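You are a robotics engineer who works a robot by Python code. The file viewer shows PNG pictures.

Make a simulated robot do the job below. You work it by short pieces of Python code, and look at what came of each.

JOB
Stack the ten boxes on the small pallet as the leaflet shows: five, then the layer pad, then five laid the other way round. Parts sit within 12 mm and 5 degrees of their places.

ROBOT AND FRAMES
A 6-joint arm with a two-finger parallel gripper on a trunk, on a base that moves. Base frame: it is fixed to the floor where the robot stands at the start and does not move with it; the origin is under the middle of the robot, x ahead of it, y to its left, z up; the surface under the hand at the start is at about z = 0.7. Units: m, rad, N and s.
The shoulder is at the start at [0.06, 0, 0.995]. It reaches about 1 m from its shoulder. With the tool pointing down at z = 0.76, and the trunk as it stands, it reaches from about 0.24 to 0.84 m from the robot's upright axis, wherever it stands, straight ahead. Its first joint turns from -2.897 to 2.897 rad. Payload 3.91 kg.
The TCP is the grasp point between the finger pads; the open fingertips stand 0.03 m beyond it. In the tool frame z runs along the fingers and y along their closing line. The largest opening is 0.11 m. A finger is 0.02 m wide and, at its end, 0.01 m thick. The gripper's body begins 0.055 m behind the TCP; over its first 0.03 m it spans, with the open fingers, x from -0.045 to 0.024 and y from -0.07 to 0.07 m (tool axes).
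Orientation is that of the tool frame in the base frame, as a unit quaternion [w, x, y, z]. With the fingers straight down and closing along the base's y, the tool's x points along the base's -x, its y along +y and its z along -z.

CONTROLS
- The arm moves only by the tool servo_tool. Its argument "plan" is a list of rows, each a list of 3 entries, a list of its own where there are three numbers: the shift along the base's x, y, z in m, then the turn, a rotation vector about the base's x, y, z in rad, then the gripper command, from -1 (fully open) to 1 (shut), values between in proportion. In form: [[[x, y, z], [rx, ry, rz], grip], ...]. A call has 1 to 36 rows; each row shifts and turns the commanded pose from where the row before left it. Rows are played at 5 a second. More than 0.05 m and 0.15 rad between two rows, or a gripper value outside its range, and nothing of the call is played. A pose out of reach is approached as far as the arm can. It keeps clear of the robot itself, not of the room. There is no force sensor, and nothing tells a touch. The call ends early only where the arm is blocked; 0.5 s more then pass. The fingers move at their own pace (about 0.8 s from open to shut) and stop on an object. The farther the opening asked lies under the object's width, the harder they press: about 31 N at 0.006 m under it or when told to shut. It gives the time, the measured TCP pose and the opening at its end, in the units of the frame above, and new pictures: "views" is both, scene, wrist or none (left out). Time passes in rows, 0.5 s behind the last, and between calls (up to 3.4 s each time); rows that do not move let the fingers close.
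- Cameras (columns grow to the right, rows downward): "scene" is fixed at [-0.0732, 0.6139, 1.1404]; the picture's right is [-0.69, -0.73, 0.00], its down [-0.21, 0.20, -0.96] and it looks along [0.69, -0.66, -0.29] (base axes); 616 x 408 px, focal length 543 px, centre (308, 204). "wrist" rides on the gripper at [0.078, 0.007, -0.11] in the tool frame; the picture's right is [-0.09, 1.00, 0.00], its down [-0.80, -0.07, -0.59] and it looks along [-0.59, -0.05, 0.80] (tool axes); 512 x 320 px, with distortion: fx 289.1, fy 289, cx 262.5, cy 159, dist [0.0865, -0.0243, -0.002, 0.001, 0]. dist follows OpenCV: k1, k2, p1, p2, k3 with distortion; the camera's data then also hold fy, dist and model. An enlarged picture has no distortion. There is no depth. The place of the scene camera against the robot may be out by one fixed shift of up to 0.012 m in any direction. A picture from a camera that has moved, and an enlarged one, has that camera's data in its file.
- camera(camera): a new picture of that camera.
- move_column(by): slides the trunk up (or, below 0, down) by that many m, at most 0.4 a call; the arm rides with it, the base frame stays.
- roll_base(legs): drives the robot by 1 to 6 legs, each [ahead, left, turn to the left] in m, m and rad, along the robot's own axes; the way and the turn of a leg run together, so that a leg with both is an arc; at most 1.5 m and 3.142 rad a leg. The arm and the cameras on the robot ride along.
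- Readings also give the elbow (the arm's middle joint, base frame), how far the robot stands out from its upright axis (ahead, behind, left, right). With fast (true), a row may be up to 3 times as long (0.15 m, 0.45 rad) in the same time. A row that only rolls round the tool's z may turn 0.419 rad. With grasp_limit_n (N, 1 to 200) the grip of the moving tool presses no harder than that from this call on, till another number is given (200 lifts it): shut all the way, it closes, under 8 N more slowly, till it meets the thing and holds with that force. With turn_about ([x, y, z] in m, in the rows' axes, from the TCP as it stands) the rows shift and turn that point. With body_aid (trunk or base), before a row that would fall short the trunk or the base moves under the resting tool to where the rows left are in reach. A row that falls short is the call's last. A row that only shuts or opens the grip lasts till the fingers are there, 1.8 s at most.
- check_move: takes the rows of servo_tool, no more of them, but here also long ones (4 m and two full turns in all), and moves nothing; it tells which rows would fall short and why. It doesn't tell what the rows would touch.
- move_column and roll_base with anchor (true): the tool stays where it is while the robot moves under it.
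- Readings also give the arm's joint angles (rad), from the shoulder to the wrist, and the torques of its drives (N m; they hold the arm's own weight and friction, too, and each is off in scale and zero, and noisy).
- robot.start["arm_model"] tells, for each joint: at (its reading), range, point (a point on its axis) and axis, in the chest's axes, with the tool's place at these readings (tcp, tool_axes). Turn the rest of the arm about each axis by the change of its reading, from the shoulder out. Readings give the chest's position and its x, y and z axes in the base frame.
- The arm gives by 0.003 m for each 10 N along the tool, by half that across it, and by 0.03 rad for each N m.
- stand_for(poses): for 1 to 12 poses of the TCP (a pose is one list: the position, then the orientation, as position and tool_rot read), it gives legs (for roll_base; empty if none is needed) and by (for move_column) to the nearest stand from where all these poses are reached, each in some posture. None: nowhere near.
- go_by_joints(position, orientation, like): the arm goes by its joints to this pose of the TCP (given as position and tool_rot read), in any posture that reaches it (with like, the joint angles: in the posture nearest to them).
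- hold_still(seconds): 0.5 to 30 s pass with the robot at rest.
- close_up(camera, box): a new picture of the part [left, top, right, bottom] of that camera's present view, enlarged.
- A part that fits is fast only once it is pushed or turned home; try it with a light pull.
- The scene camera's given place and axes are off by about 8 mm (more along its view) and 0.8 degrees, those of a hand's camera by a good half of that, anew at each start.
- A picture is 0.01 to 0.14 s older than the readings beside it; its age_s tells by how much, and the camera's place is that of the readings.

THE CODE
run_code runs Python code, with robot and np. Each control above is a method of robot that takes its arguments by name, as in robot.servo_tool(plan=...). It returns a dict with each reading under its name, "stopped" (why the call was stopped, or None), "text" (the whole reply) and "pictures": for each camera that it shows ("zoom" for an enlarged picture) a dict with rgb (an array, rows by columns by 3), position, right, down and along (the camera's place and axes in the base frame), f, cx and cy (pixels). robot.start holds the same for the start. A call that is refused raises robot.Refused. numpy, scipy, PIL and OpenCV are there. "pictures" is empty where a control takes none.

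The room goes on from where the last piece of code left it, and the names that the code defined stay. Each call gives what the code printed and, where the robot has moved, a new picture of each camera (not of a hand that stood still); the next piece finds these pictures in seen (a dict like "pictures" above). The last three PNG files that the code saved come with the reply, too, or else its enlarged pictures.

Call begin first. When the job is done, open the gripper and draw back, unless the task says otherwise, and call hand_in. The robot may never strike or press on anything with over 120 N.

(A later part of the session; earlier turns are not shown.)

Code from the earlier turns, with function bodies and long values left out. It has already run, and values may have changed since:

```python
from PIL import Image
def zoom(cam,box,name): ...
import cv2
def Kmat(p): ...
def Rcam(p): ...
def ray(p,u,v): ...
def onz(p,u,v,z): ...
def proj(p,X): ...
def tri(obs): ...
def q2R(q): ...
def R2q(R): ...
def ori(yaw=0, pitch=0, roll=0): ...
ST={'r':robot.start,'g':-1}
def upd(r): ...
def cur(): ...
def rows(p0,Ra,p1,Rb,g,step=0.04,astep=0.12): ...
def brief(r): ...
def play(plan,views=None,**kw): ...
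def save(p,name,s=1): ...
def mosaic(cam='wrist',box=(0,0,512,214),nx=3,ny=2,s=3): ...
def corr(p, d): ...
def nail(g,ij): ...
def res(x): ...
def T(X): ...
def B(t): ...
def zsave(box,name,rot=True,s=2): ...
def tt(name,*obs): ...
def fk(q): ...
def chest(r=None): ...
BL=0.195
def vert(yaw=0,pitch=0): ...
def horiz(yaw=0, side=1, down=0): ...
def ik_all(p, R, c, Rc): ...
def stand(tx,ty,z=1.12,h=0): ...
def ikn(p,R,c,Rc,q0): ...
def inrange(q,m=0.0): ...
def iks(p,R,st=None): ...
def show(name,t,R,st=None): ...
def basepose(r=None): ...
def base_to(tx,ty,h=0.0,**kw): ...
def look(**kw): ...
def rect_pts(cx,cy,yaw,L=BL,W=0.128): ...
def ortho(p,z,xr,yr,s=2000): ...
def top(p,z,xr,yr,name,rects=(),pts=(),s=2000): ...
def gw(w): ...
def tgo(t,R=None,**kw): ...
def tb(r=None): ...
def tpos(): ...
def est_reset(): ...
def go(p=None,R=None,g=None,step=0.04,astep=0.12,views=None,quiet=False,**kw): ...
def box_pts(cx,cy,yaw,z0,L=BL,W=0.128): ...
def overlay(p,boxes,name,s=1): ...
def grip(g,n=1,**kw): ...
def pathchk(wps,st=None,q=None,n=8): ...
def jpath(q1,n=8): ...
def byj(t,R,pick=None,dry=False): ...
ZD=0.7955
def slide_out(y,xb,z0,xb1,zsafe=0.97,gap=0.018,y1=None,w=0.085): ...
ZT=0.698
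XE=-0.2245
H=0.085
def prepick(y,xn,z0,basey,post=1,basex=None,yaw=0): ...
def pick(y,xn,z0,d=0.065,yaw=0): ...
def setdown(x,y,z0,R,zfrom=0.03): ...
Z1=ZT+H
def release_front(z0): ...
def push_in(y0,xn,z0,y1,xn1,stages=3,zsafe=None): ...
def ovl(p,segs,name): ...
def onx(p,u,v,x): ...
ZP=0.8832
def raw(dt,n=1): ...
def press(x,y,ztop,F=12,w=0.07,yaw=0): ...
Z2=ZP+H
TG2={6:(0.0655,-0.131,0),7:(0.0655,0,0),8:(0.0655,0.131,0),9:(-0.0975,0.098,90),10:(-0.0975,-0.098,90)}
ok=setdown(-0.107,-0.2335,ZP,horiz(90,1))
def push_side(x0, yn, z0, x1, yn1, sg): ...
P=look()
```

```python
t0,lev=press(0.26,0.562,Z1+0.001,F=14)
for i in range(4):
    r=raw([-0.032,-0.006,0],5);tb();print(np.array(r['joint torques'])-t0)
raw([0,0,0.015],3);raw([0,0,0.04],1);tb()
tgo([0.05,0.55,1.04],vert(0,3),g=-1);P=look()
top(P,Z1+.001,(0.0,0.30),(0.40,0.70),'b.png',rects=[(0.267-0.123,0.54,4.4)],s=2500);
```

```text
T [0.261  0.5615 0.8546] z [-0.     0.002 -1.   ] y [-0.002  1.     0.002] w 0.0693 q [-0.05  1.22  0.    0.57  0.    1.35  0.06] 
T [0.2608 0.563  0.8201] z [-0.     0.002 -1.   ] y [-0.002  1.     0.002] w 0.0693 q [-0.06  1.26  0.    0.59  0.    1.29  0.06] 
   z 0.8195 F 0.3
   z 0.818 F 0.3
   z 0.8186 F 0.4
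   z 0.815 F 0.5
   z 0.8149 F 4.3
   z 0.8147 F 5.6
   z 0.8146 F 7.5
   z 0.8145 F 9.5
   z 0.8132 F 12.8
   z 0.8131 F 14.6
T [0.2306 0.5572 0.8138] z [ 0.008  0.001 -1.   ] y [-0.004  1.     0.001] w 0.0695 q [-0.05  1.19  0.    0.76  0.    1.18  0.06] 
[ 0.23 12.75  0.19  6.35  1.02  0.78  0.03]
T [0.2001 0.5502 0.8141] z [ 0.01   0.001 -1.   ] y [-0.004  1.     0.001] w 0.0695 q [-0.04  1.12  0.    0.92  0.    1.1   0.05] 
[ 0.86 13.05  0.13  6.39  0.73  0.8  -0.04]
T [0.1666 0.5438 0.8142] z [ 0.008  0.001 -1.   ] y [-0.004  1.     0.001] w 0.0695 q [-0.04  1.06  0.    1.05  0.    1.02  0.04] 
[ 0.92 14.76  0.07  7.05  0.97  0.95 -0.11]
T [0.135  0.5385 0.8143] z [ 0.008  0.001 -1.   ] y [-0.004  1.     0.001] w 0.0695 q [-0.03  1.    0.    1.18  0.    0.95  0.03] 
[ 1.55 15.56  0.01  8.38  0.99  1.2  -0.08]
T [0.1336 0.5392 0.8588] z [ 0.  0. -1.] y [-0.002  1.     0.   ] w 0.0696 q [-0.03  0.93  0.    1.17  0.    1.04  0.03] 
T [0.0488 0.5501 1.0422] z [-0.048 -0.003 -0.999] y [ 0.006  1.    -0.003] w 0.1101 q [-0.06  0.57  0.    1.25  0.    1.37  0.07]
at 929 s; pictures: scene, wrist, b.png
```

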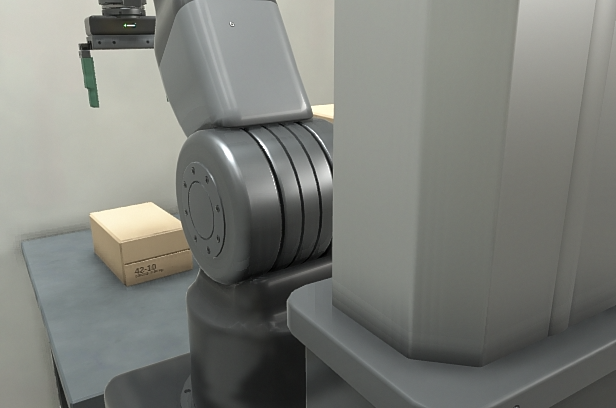

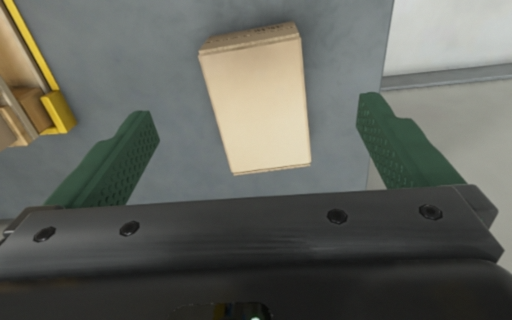

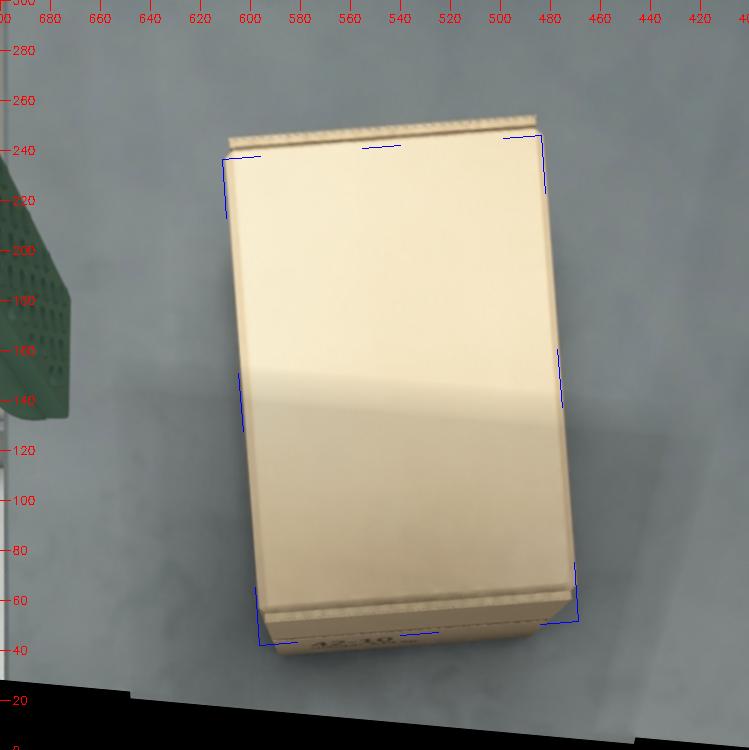

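```python
slide_out(0.547,0.252,ZT,0.04,y1=0.52,zsafe=0.90)
r=base_to(-0.67,0.48);tb()
slide_out(0.52,0.04,ZT,XE-0.071+BL,y1=0.51,zsafe=0.90)
tgo([-0.27,0.51,1.05],vert(0,10),g=-1);P2=look()
top(P2,Z1+.001,(-0.33,-0.05),(0.36,0.66),'a.png',rects=[(XE-0.071+BL/2,0.51,0)],s=2500);
```

```text
T [0.2793 0.5488 0.902 ] z [-0.006 -0.003 -1.   ] y [ 0.002  1.    -0.003] w 0.0847 q [-0.04  1.24  0.    0.39 -0.    1.51  0.04] 
T [0.2789 0.5459 0.7469] z [ 0.004  0.    -1.   ] y [0.002 1.    0.   ] w 0.0847 q [-0.03  1.42  0.    0.46  0.    1.26  0.04] 
T [0.0614 0.5196 0.7479] z [ 0.004  0.    -1.   ] y [0.002 1.    0.   ] w 0.0848 q [0.   1.02 0.   1.44 0.   0.69 0.01] 
T [0.0507 0.5196 0.7493] z [ 0.002  0.    -1.   ] y [0.002 1.    0.   ] w 0.0847 q [0.   1.   0.   1.48 0.   0.66 0.01] 
T [0.0613 0.5194 0.7479] z [ 0.004  0.    -1.   ] y [0.002 1.    0.   ] w 0.0847 q [0.   1.01 0.   1.44 0.   0.68 0.  ] 
T [0.061  0.5213 0.8996] z [ 0.004  0.    -1.   ] y [0.002 1.    0.   ] w 0.0847 q [-0.    0.74  0.    1.41  0.    0.99  0.01] 
base (array([-0.675 ,  0.4775]), 0.005048834520891776) None
T [-0.0808  0.4165  0.8999] z [-0.002 -0.002 -1.   ] y [ 0.004  1.    -0.002] w 0.0847 q [-0.    0.75  0.    1.4  -0.    0.99  0.01] 
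T [0.0669 0.5206 0.8997] z [-0.002 -0.002 -1.   ] y [ 0.004  1.    -0.002] w 0.0847 q [-0.15  1.04  0.    0.82 -0.    1.28  0.16] 
T [0.0655 0.5207 0.7477] z [ 0.002  0.004 -1.   ] y [-0.004  1.     0.004] w 0.0847 q [-0.15  1.24  0.    0.86  0.    1.03  0.15] 
T [-0.0776  0.51    0.7489] z [ 0.002  0.004 -1.   ] y [-0.002  1.     0.004] w 0.0847 q [-0.18  1.02  0.    1.43  0.01  0.69  0.17] 
T [-0.09    0.5113  0.7484] z [ 0.006  0.001 -1.   ] y [-0.006  1.     0.001] w 0.0848 q [-0.18  1.    0.    1.48 -0.    0.66  0.18] 
T [-0.0794  0.5095  0.7471] z [ 0.006  0.001 -1.   ] y [-0.006  1.     0.001] w 0.0847 q [-0.18  1.02  0.    1.44 -0.    0.68  0.18] 
T [-0.0787  0.5122  0.9012] z [ 0.008  0.001 -1.   ] y [-0.004  1.     0.001] w 0.0847 q [-0.18  0.74  0.    1.4  -0.    0.99  0.18] 
T [-0.2706  0.5109  1.05  ] z [-0.172  0.    -0.985] y [ 0.005  1.    -0.001] w 0.1096 q [-0.25  0.24  0.    1.68  0.04  1.39  0.25]
at 957 s; pictures: scene, wrist, a.png
```

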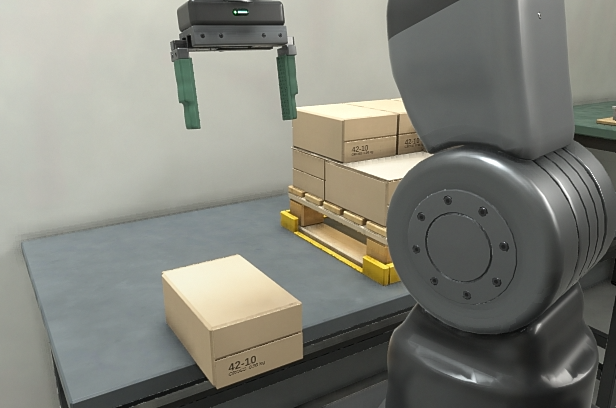

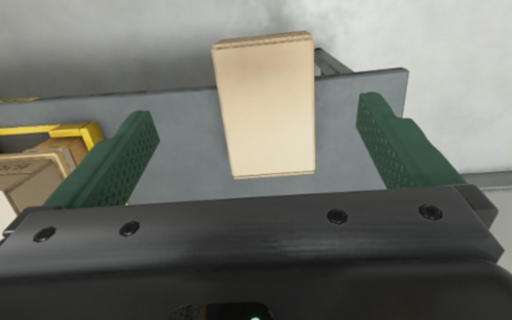

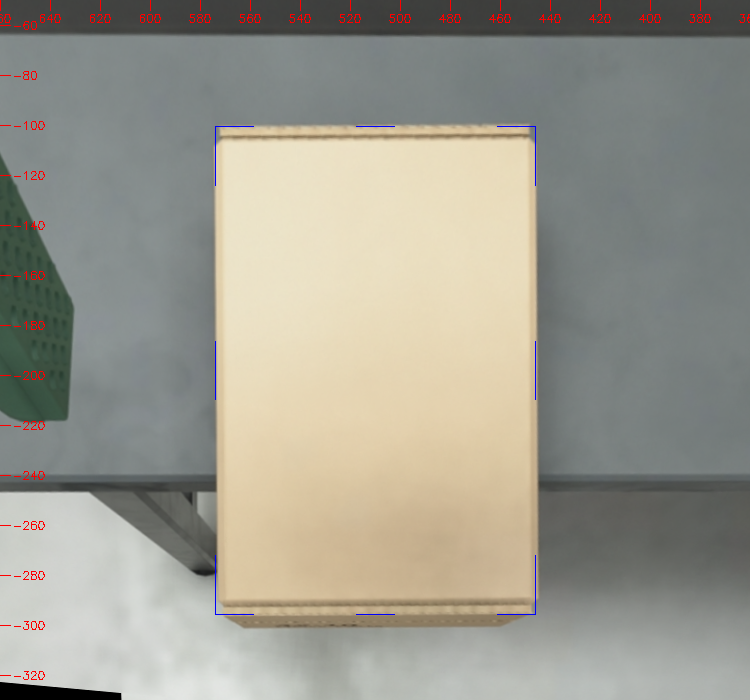

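```python
tgo([-0.22,0.51,1.10],vert(0,0))
P=prepick(0.5095,-0.2955,ZT+0.001,0.44,post=2,basex=-0.91)
```

```text
T [-0.2175  0.5127  1.1004] z [-0.002  0.002 -1.   ] y [0.004 1.    0.002] w 0.1096 q [-0.24  0.23  0.    1.54  0.    1.37  0.25] 
base (array([-0.9087,  0.4432]), 0.0030488345208917744) None
  joint path min [-0.4538  0.4759  0.9868] max [-0.3421  0.5642  1.0995]
T [-0.3791  0.5089  1.0195] z [ 1.    -0.     0.002] y [-0.002  0.002  1.   ] w 0.1096 q [-0.46  0.58  0.    2.14  0.5  -1.2   1.38] 
  [-0.3505, 0.5095, 0.7414999999999999] [-0.42  1.47  0.    1.81  0.42 -1.71  1.63] elbow [-0.46  0.62  1.09] j6 [-0.556  0.51   0.741]
  [-0.26049999999999995, 0.5095, 0.7414999999999999] [-0.33  1.43  0.    1.61  0.33 -1.48  1.54] elbow [-0.45  0.58  1.11] j6 [-0.466  0.51   0.741]
T [-0.3524  0.5101  0.7418] z [ 1.    -0.001  0.001] y [-0.001  0.003  1.   ] w 0.1096 q [-0.42  1.47  0.    1.82  0.44 -1.71  1.63]
at 966 s; pictures: scene, wrist, a.png
```

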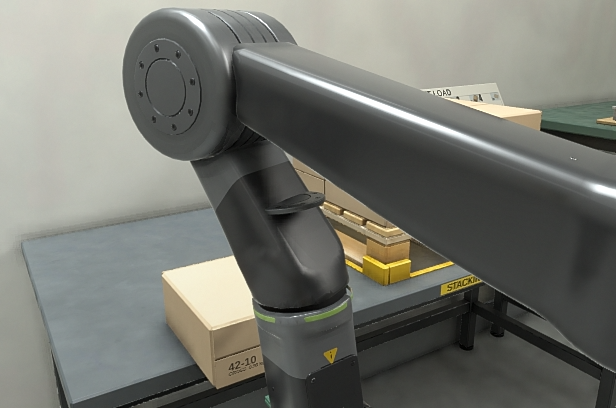

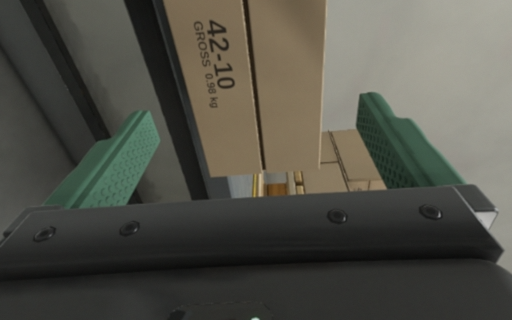

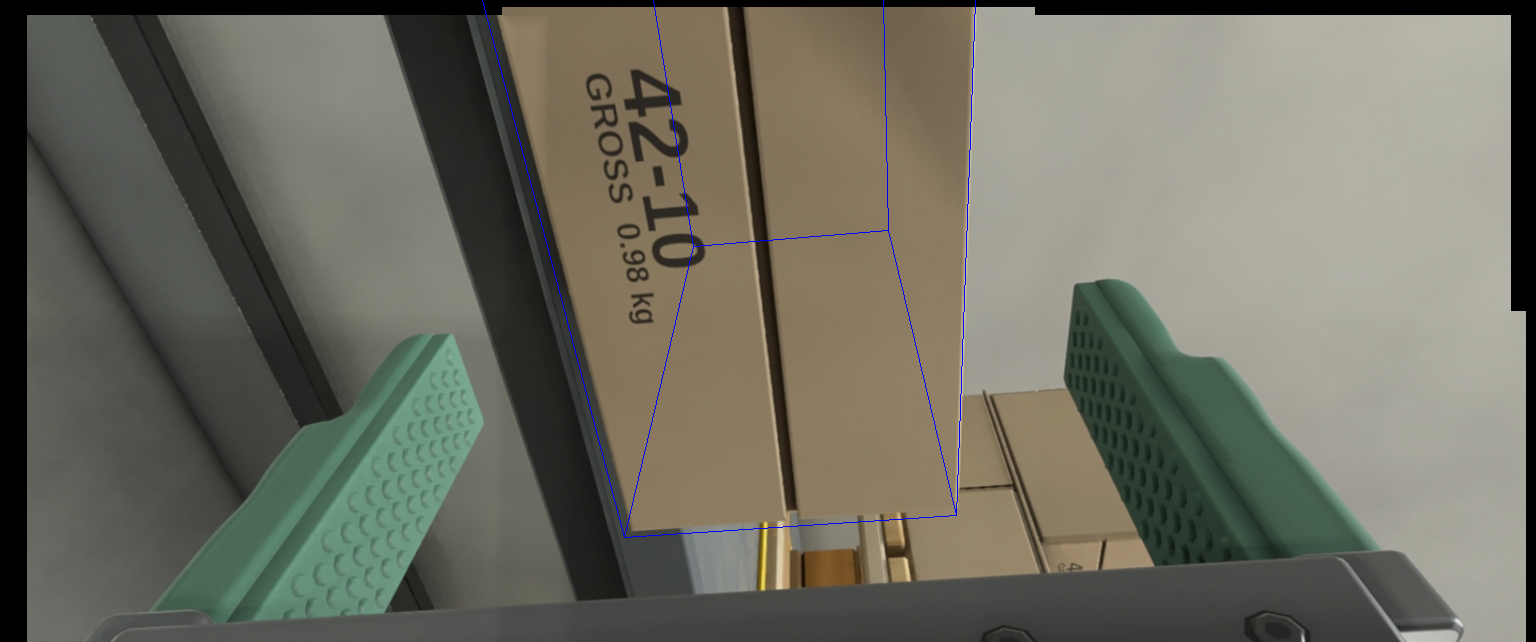

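```python
pick(0.510,-0.2955,ZT+0.001,d=0.064)
tgo([-0.262,0.51,1.06],horiz(0,1),step=0.02)
r=base_to(-0.84,0.43);tb()
pathchk([(tpos(),horiz(0,1)),([-0.125,0.35,1.06],horiz(-90,1)),([-0.107,0.235,1.02],horiz(-90,1)),([-0.107,0.235,0.925],horiz(-90,1)),([-0.107,0.335,0.925],horiz(-90,1)),([-0.14,0.36,1.12],horiz(-90,1))]);
```

```text
T [-0.2621  0.5112  0.7421] z [ 1.    -0.005 -0.005] y [ 0.005 -0.002  1.   ] w 0.1096 q [-0.33  1.42  0.    1.62  0.34 -1.47  1.54] 
T [-0.2623  0.5114  0.7421] z [ 1.    -0.001 -0.001] y [ 0.001 -0.003  1.   ] w 0.0836 q [-0.33  1.42  0.    1.62  0.34 -1.48  1.54] 
T [-0.2632  0.5104  0.7653] z [ 1.     0.001 -0.007] y [ 0.007 -0.002  1.   ] w 0.0837 q [-0.33  1.36  0.    1.66  0.34 -1.45  1.53] 
T [-0.2613  0.5106  0.7669] z [ 1.    -0.     0.004] y [-0.004 -0.002  1.   ] w 0.0837 q [-0.33  1.36  0.    1.66  0.34 -1.46  1.53] 
[0.35, -28.13, -0.21, -4.01, -0.11, -3.83, -0.13]
T [-0.2615  0.5086  1.0601] z [ 1.    -0.     0.004] y [-0.004 -0.002  1.   ] w 0.0836 q [-0.32  0.59  0.    1.82  0.43 -0.89  1.29] 
base (array([-0.8406,  0.4285]), 0.00704883452089175) None
T [-0.1919  0.4969  1.0597] z [ 1.    -0.001 -0.001] y [0.001 0.001 1.   ] w 0.0836 q [-0.32  0.59  0.    1.82  0.43 -0.88  1.29] 
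  [-0.125, 0.35, 1.06] [-0.18  1.03  0.    0.78  1.62 -1.75  0.25] elbow [-0.44  0.49  1.26] j6 [-0.125  0.555  1.06 ]
  [-0.107, 0.235, 1.02] [-0.01  1.1   0.    0.76  1.58 -1.58  0.29] elbow [-0.42  0.44  1.23] j6 [-0.107  0.44   1.02 ]
  [-0.107, 0.235, 0.925] [-0.01  1.25  0.    0.75  1.58 -1.58  0.43] elbow [-0.39  0.44  1.18] j6 [-0.107  0.44   0.925]
  [-0.107, 0.335, 0.925] [-0.15  1.26  0.    0.71  1.63 -1.71  0.41] elbow [-0.39  0.49  1.17] j6 [-0.107  0.54   0.925]
  [-0.14, 0.36, 1.12] [-0.2   0.93  0.    0.8   1.6  -1.77  0.16] elbow [-0.47  0.49  1.29] j6 [-0.14   0.565  1.12 ]
at 977 s; pictures: scene, wrist
```

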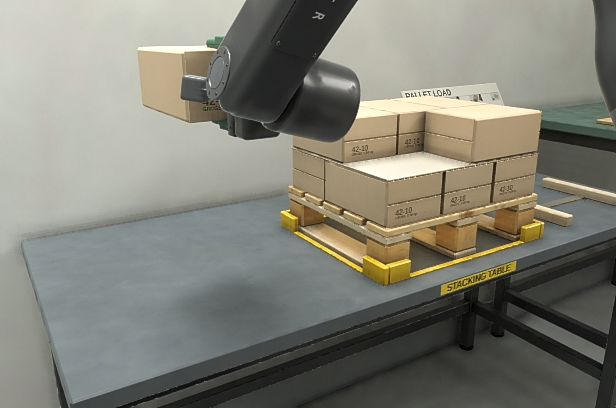

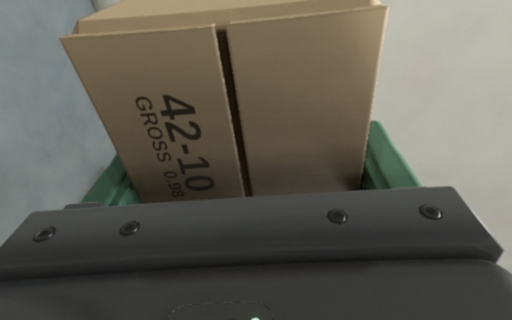

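```python
tgo([-0.125,0.35,1.06],horiz(-90,1),step=0.02,astep=0.05)
tgo([-0.107,0.2355,1.03],horiz(-90,1),step=0.015)
ok=setdown(-0.107,0.2355,ZP,horiz(-90,1));print(ok)
s1=zoom('scene',[250,70,550,270],'a.png')
```

```text
T [-0.1248  0.3499  1.0601] z [ 0.006 -1.    -0.002] y [-0.003 -0.002  1.   ] w 0.0837 q [-0.18  1.03  0.    0.79  1.62 -1.75  0.25] 
T [-0.1071  0.2339  1.0292] z [-0.003 -1.     0.   ] y [0.003 0.    1.   ] w 0.0837 q [-0.01  1.08  0.    0.77  1.58 -1.59  0.28] 
T [-0.1095  0.2362  0.9548] z [-0.003 -1.     0.   ] y [0.003 0.    1.   ] w 0.0837 q [-0.01  1.19  0.    0.77  1.58 -1.59  0.39] 
T [-0.1073  0.2346  0.9315] z [-0.003 -1.     0.   ] y [0.003 0.    1.   ] w 0.0837 q [-0.01  1.23  0.    0.76  1.58 -1.59  0.42] 
T [-0.1086  0.2364  0.9258] z [-0.003 -1.     0.   ] y [0.003 0.    1.   ] w 0.0837 q [-0.01  1.24  0.    0.76  1.58 -1.59  0.43] 
   dz 0.001 wrist torque change 0.18 j2 -0.06
T [-0.1063  0.2352  0.9256] z [-0.003 -1.     0.003] y [-0.     0.003  1.   ] w 0.0837 q [-0.01  1.24  0.    0.76  1.58 -1.59  0.43] 
   dz -0.001 wrist torque change 0.36 j2 1.88
T [-0.1077  0.2361  0.9252] z [-0.001 -1.     0.013] y [-0.003  0.013  1.   ] w 0.0835 q [-0.01  1.25  0.    0.75  1.57 -1.59  0.43] 
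   dz -0.003 wrist torque change 2.68 j2 8.25
True
at 990 s; pictures: scene, wrist, a.png
```

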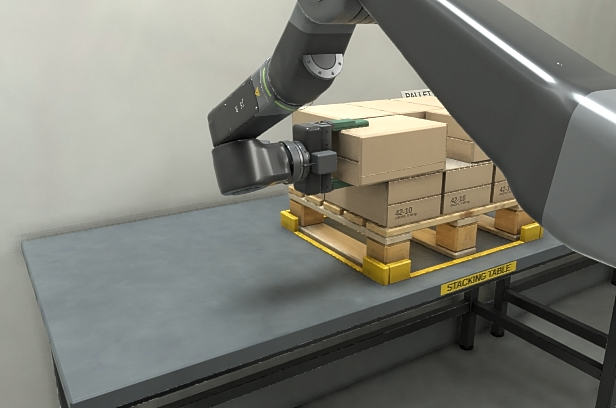

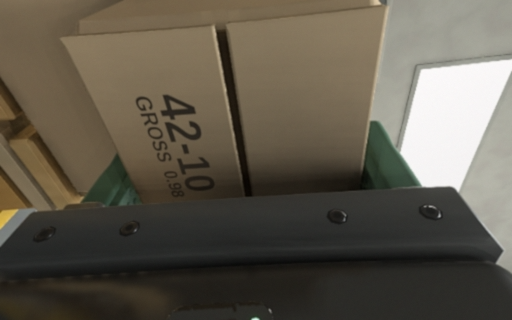

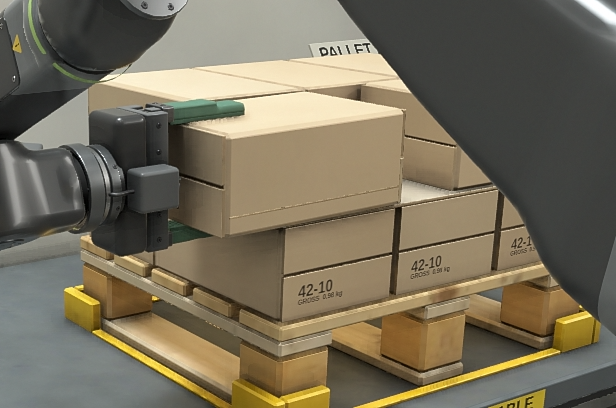

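```python
print('cam',T(seen['wrist']['position']))
grip(-1,2)
tgo([-0.107,0.335,ZP+H/2],horiz(-90,1),step=0.014)
tgo([-0.14,0.38,1.12],horiz(-90,1),step=0.035)
pathchk([(tpos(),horiz(-90,1)),([-0.26,0.46,1.12],horiz(0,1))])
tgo([-0.26,0.46,1.12],horiz(0,1))
byj([-0.26,0.46,1.18],vert(0,0))
r=base_to(-0.72,0.22)
tgo([-0.10,0.26,1.19],vert(-90,3));P=look()
top(P,Z2,(-0.2,0.04),(-0.03,0.3),'a.png',rects=[(-0.107,0.2695-BL/2,90),TG2[8]],s=3000);
```

```text
cam [-0.0302  0.3459  0.9304]
T [-0.1068  0.2364  0.9225] z [-0.003 -1.     0.003] y [0.003 0.003 1.   ] w 0.1095 q [-0.01  1.25  0.    0.75  1.58 -1.59  0.43] 
T [-0.1065  0.3336  0.9252] z [-0.003 -1.    -0.006] y [-0.002 -0.006  1.   ] w 0.1095 q [-0.15  1.26  0.    0.71  1.64 -1.71  0.41] 
T [-0.1385  0.3815  1.1188] z [-0.002 -1.    -0.007] y [ 0.001 -0.007  1.   ] w 0.1095 q [-0.23  0.94  0.    0.77  1.61 -1.8   0.15] 
  [-0.26, 0.46, 1.12] [-0.28  0.33  0.    1.97  0.41 -0.78  1.27] elbow [-0.69  0.46  1.42] j6 [-0.465  0.46   1.12 ]
T [-0.2607  0.4603  1.1202] z [ 1.     0.006 -0.002] y [0.002 0.    1.   ] w 0.1095 q [-0.28  0.33  0.    1.97  0.4  -0.77  1.28] 
  joint path min [-0.2607  0.46    1.0948] max [-0.1912  0.5227  1.18  ]
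T [-0.2597  0.4588  1.1813] z [-0.002 -0.002 -1.   ] y [ 0.     1.    -0.002] w 0.1095 q [-0.18  0.48  0.    1.   -0.    1.67  0.18] 
base (array([-0.7181,  0.2204]), 0.00704883452089175) None
T [-0.099   0.2599  1.1884] z [ 0.002  0.05  -0.999] y [ 1.    -0.005  0.002] w 0.1095 q [-0.16  0.57  0.    0.82  0.05  1.74  1.75]
at 1008 s; pictures: scene, wrist, a.png
```

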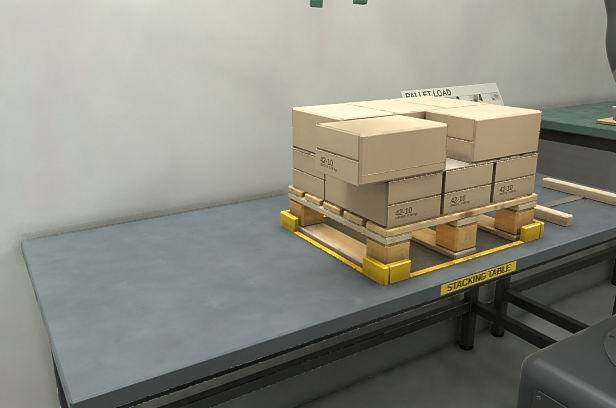

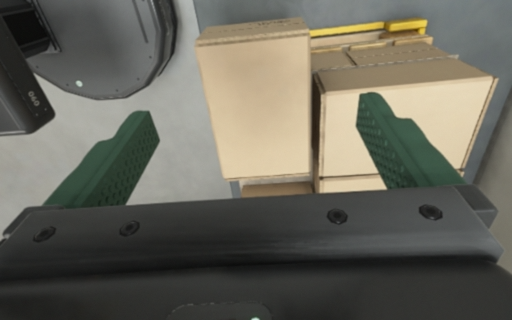

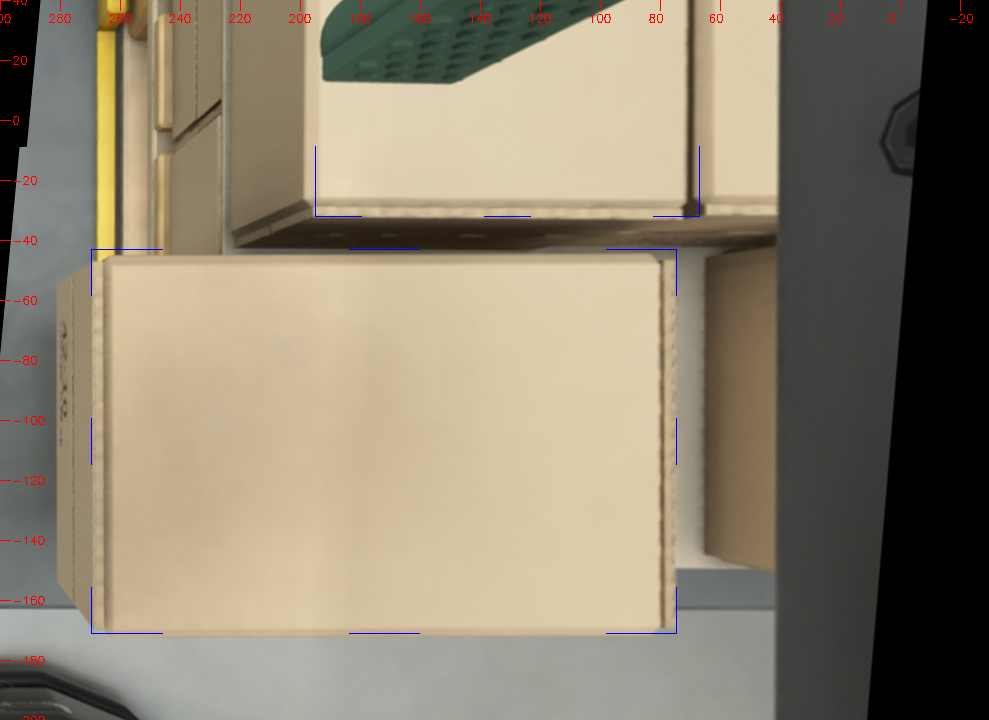

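```python
push_side(-0.108,0.2695,ZP,-0.0972,0.1955,-1)
tgo([-0.12,0.2,1.22],vert(-90,0),g=-1)
r=base_to(-0.64,0.15)
tgo([-0.02,0.0,1.36],vert(-170,26));P=look()
top(P,Z2,(-0.2,0.2),(-0.23,0.23),'a.png',rects=list(TG2.values()),s=2500);
s1=zoom('scene',[265,80,565,300],'b.png')
```

```text
T [-0.1063  0.2988  1.0523] z [-0.003 -0.    -1.   ] y [ 1.    -0.001 -0.003] w 0.0849 q [-0.25  0.62  0.    1.14  0.    1.39  1.83] 
T [-0.1079  0.3002  0.93  ] z [-0.004  0.001 -1.   ] y [ 1.    -0.001 -0.004] w 0.0849 q [-0.26  0.74  0.    1.3   0.    1.1   1.83] 
T [-0.1087  0.2814  0.9318] z [-0.004  0.001 -1.   ] y [ 1.    -0.001 -0.004] w 0.0849 q [-0.22  0.74  0.    1.31  0.    1.1   1.8 ] 
T [-0.0967  0.2153  0.93  ] z [ 0.004 -0.001 -1.   ] y [ 1.    -0.001  0.004] w 0.0849 q [-0.1   0.75  0.    1.29  0.    1.09  1.68] 
[ 3.   0.  -0.1  0.8 -0.8  0.1 -0. ]
T [-0.0964  0.2061  0.9322] z [ 0.006  0.001 -1.   ] y [ 1.    -0.001  0.006] w 0.0849 q [-0.09  0.75  0.    1.29  0.    1.1   1.66] 
[ 2.1 -0.8  0.1  0.1 -0.6  0.  -0. ]
T [-0.0984  0.2218  0.932 ] z [ 0.006  0.001 -1.   ] y [1.    0.    0.006] w 0.0849 q [-0.11  0.75  0.    1.29  0.    1.09  1.69] 
T [-0.0981  0.2207  1.0505] z [ 0.004  0.002 -1.   ] y [1.    0.    0.004] w 0.0849 q [-0.11  0.62  0.    1.13  0.    1.38  1.69] 
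T [-0.1186  0.1997  1.2183] z [-0.001 -0.002 -1.   ] y [ 1.     0.    -0.001] w 0.1101 q [-0.08  0.52  0.    0.82  0.    1.8   1.65] 
base (array([-0.6376,  0.1502]), 0.0030488345208917744) None
T [-0.0189 -0.0045  1.3607] z [ 0.436  0.075 -0.897] y [ 0.172 -0.985  0.002] w 0.1101 q [0.22 0.5  0.   0.48 0.17 1.73 2.82]
at 1024 s; pictures: scene, wrist, a.png, b.png
```

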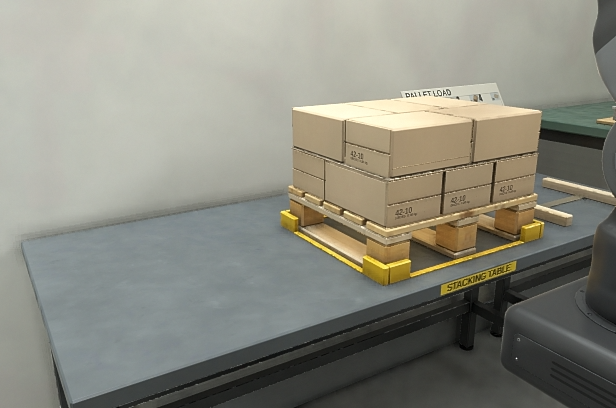

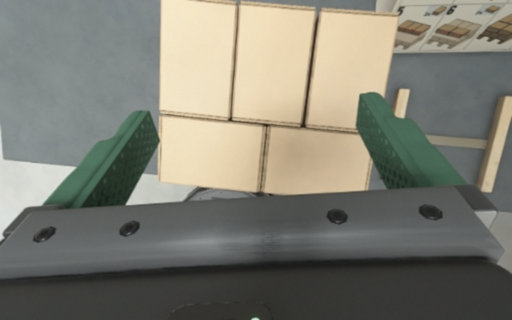

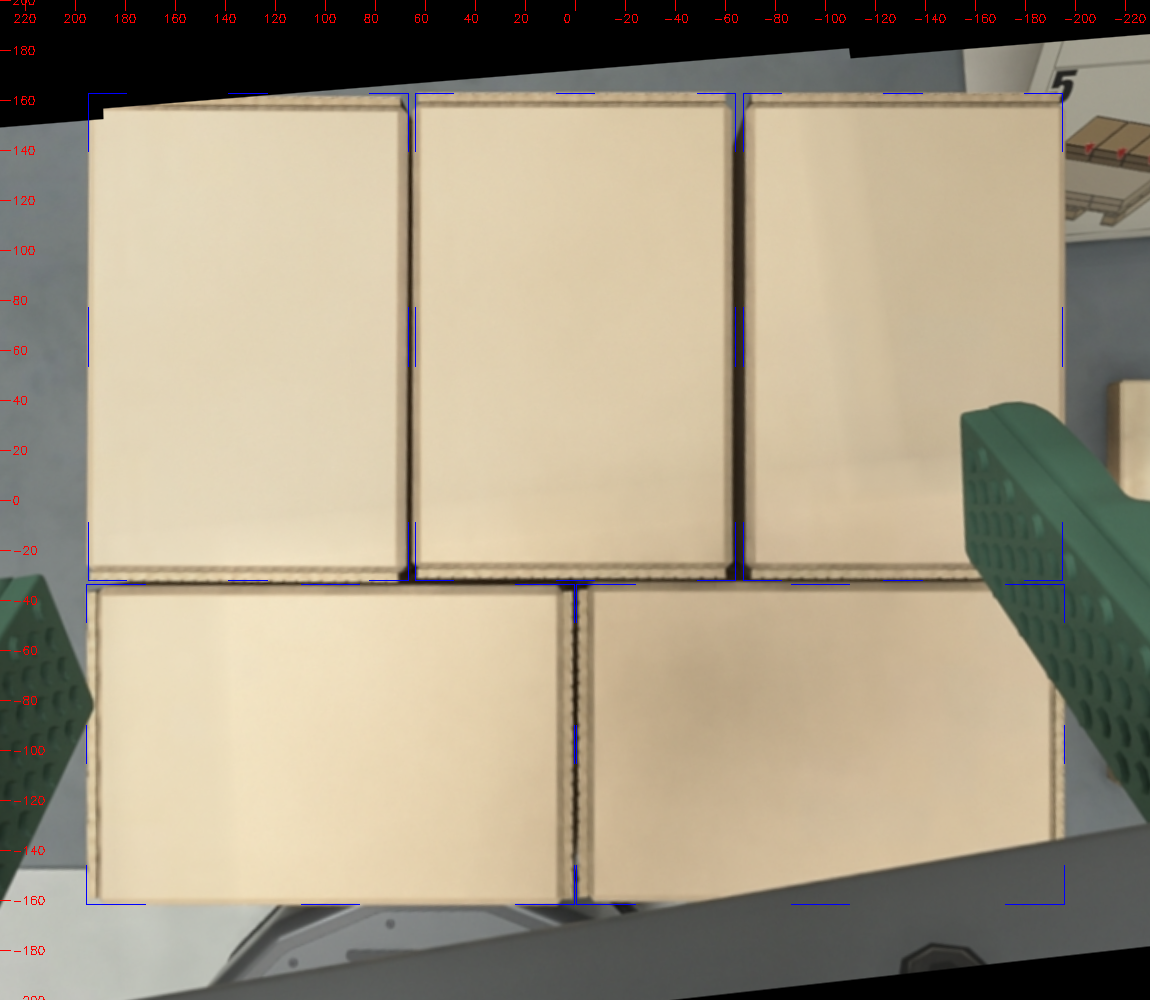

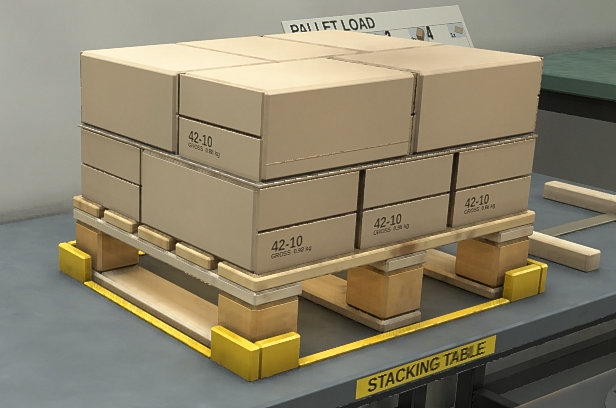

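```python
tgo([-0.15,0.1,1.27],vert(-90,0))
tgo([-0.2,0.15,1.22],vert(0,0))
r=base_to(-0.88,0.0)
tgo([-0.46,0.0,1.08],vert(0,-25),g=-1);P=look()
im=P['rgb'].copy()
def seg(a,b,col):
    uv=proj(P,[B(a),B(b)]);cv2.line(im,tuple(np.round(uv[0]).astype(int).tolist()),tuple(np.round(uv[1]).astype(int).tolist()),col,1)
for y in (-0.195,-0.065,0.065,0.195): seg([-0.163,y,ZD],[-0.163,y,ZD+H],(0,0,255))
for y in (-0.202,0.202): seg([-0.1695,y,ZD],[-0.1695,y,ZD-0.012],(255,0,0))
seg([-0.1695,-0.202,ZD],[-0.1695,0.202,ZD],(255,0,0))
seg([-0.164,-0.197,ZP],[-0.164,0.197,ZP],(0,160,0))
Image.fromarray(im[::-1,::-1]).save('a.png')
r=upd(robot.hold_still(seconds=2));tb()
```

```text
T [-0.1502  0.1004  1.2711] z [ 0.004 -0.001 -1.   ] y [1.    0.002 0.004] w 0.1101 q [-0.03  0.27  0.    1.02 -0.    1.85  1.6 ] 
T [-0.2005  0.1515  1.2192] z [-0.004 -0.    -1.   ] y [-0.006  1.    -0.   ] w 0.1101 q [-0.17  0.14  0.    1.3   0.    1.7   0.16] 
base (array([-0.8851, -0.0018]), 0.006048834520891777) None
T [-0.4611 -0.0023  1.0821] z [ 0.42   0.001 -0.907] y [0.001 1.    0.001] w 0.1101 q [-0.23 -0.02  0.    1.93 -0.14  0.82  0.31] 
T [-0.4593 -0.0033  1.0811] z [ 0.42   0.001 -0.907] y [0.001 1.    0.001] w 0.1101 q [-0.23 -0.02  0.    1.92 -0.13  0.82  0.3 ]
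at 1036 s; pictures: scene, wrist, a.png
```

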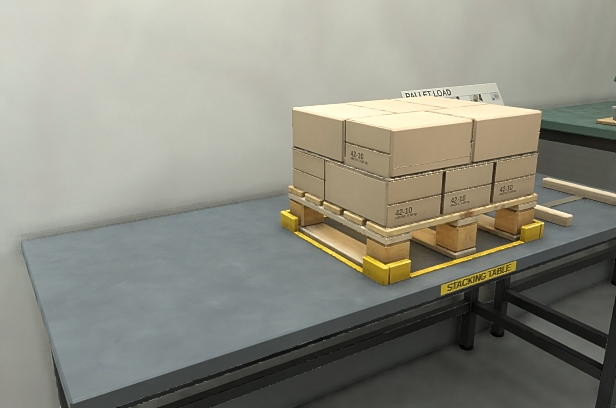

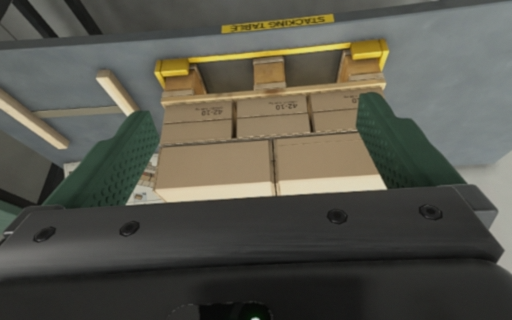

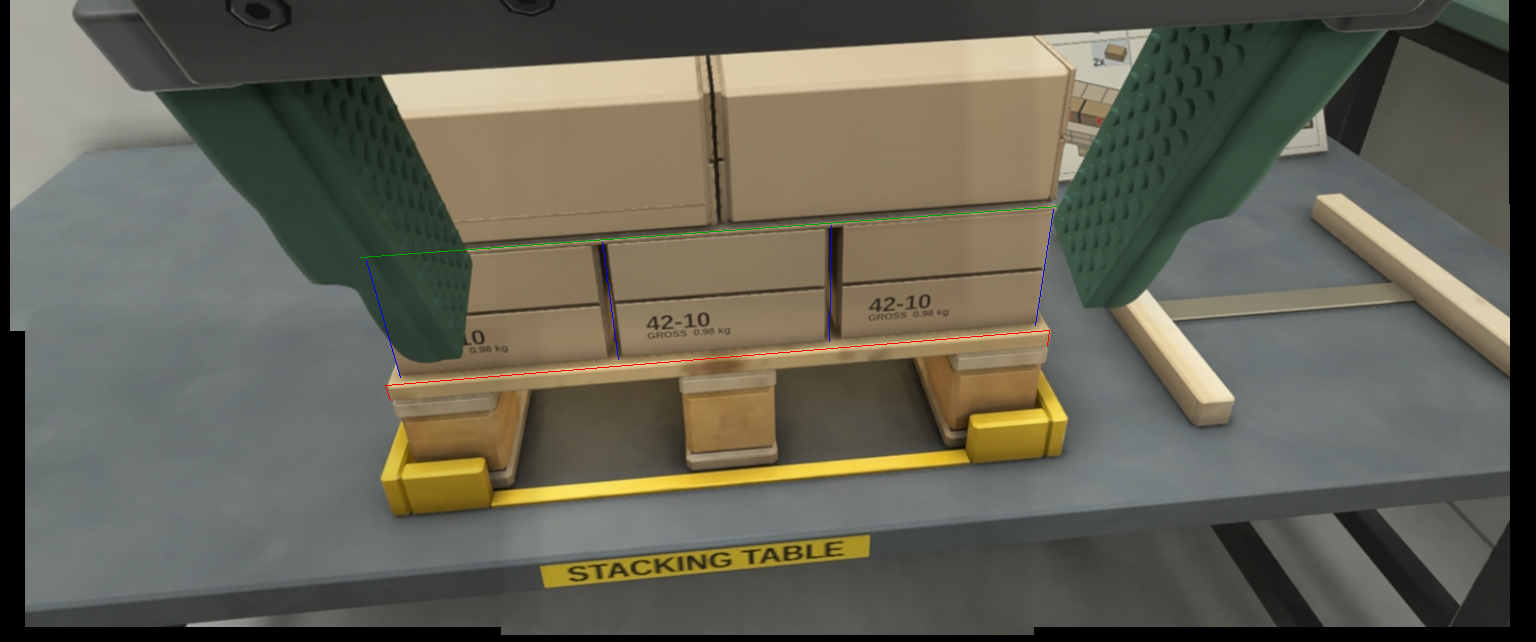

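Request:
hand_in()

```text
Handed in.
```

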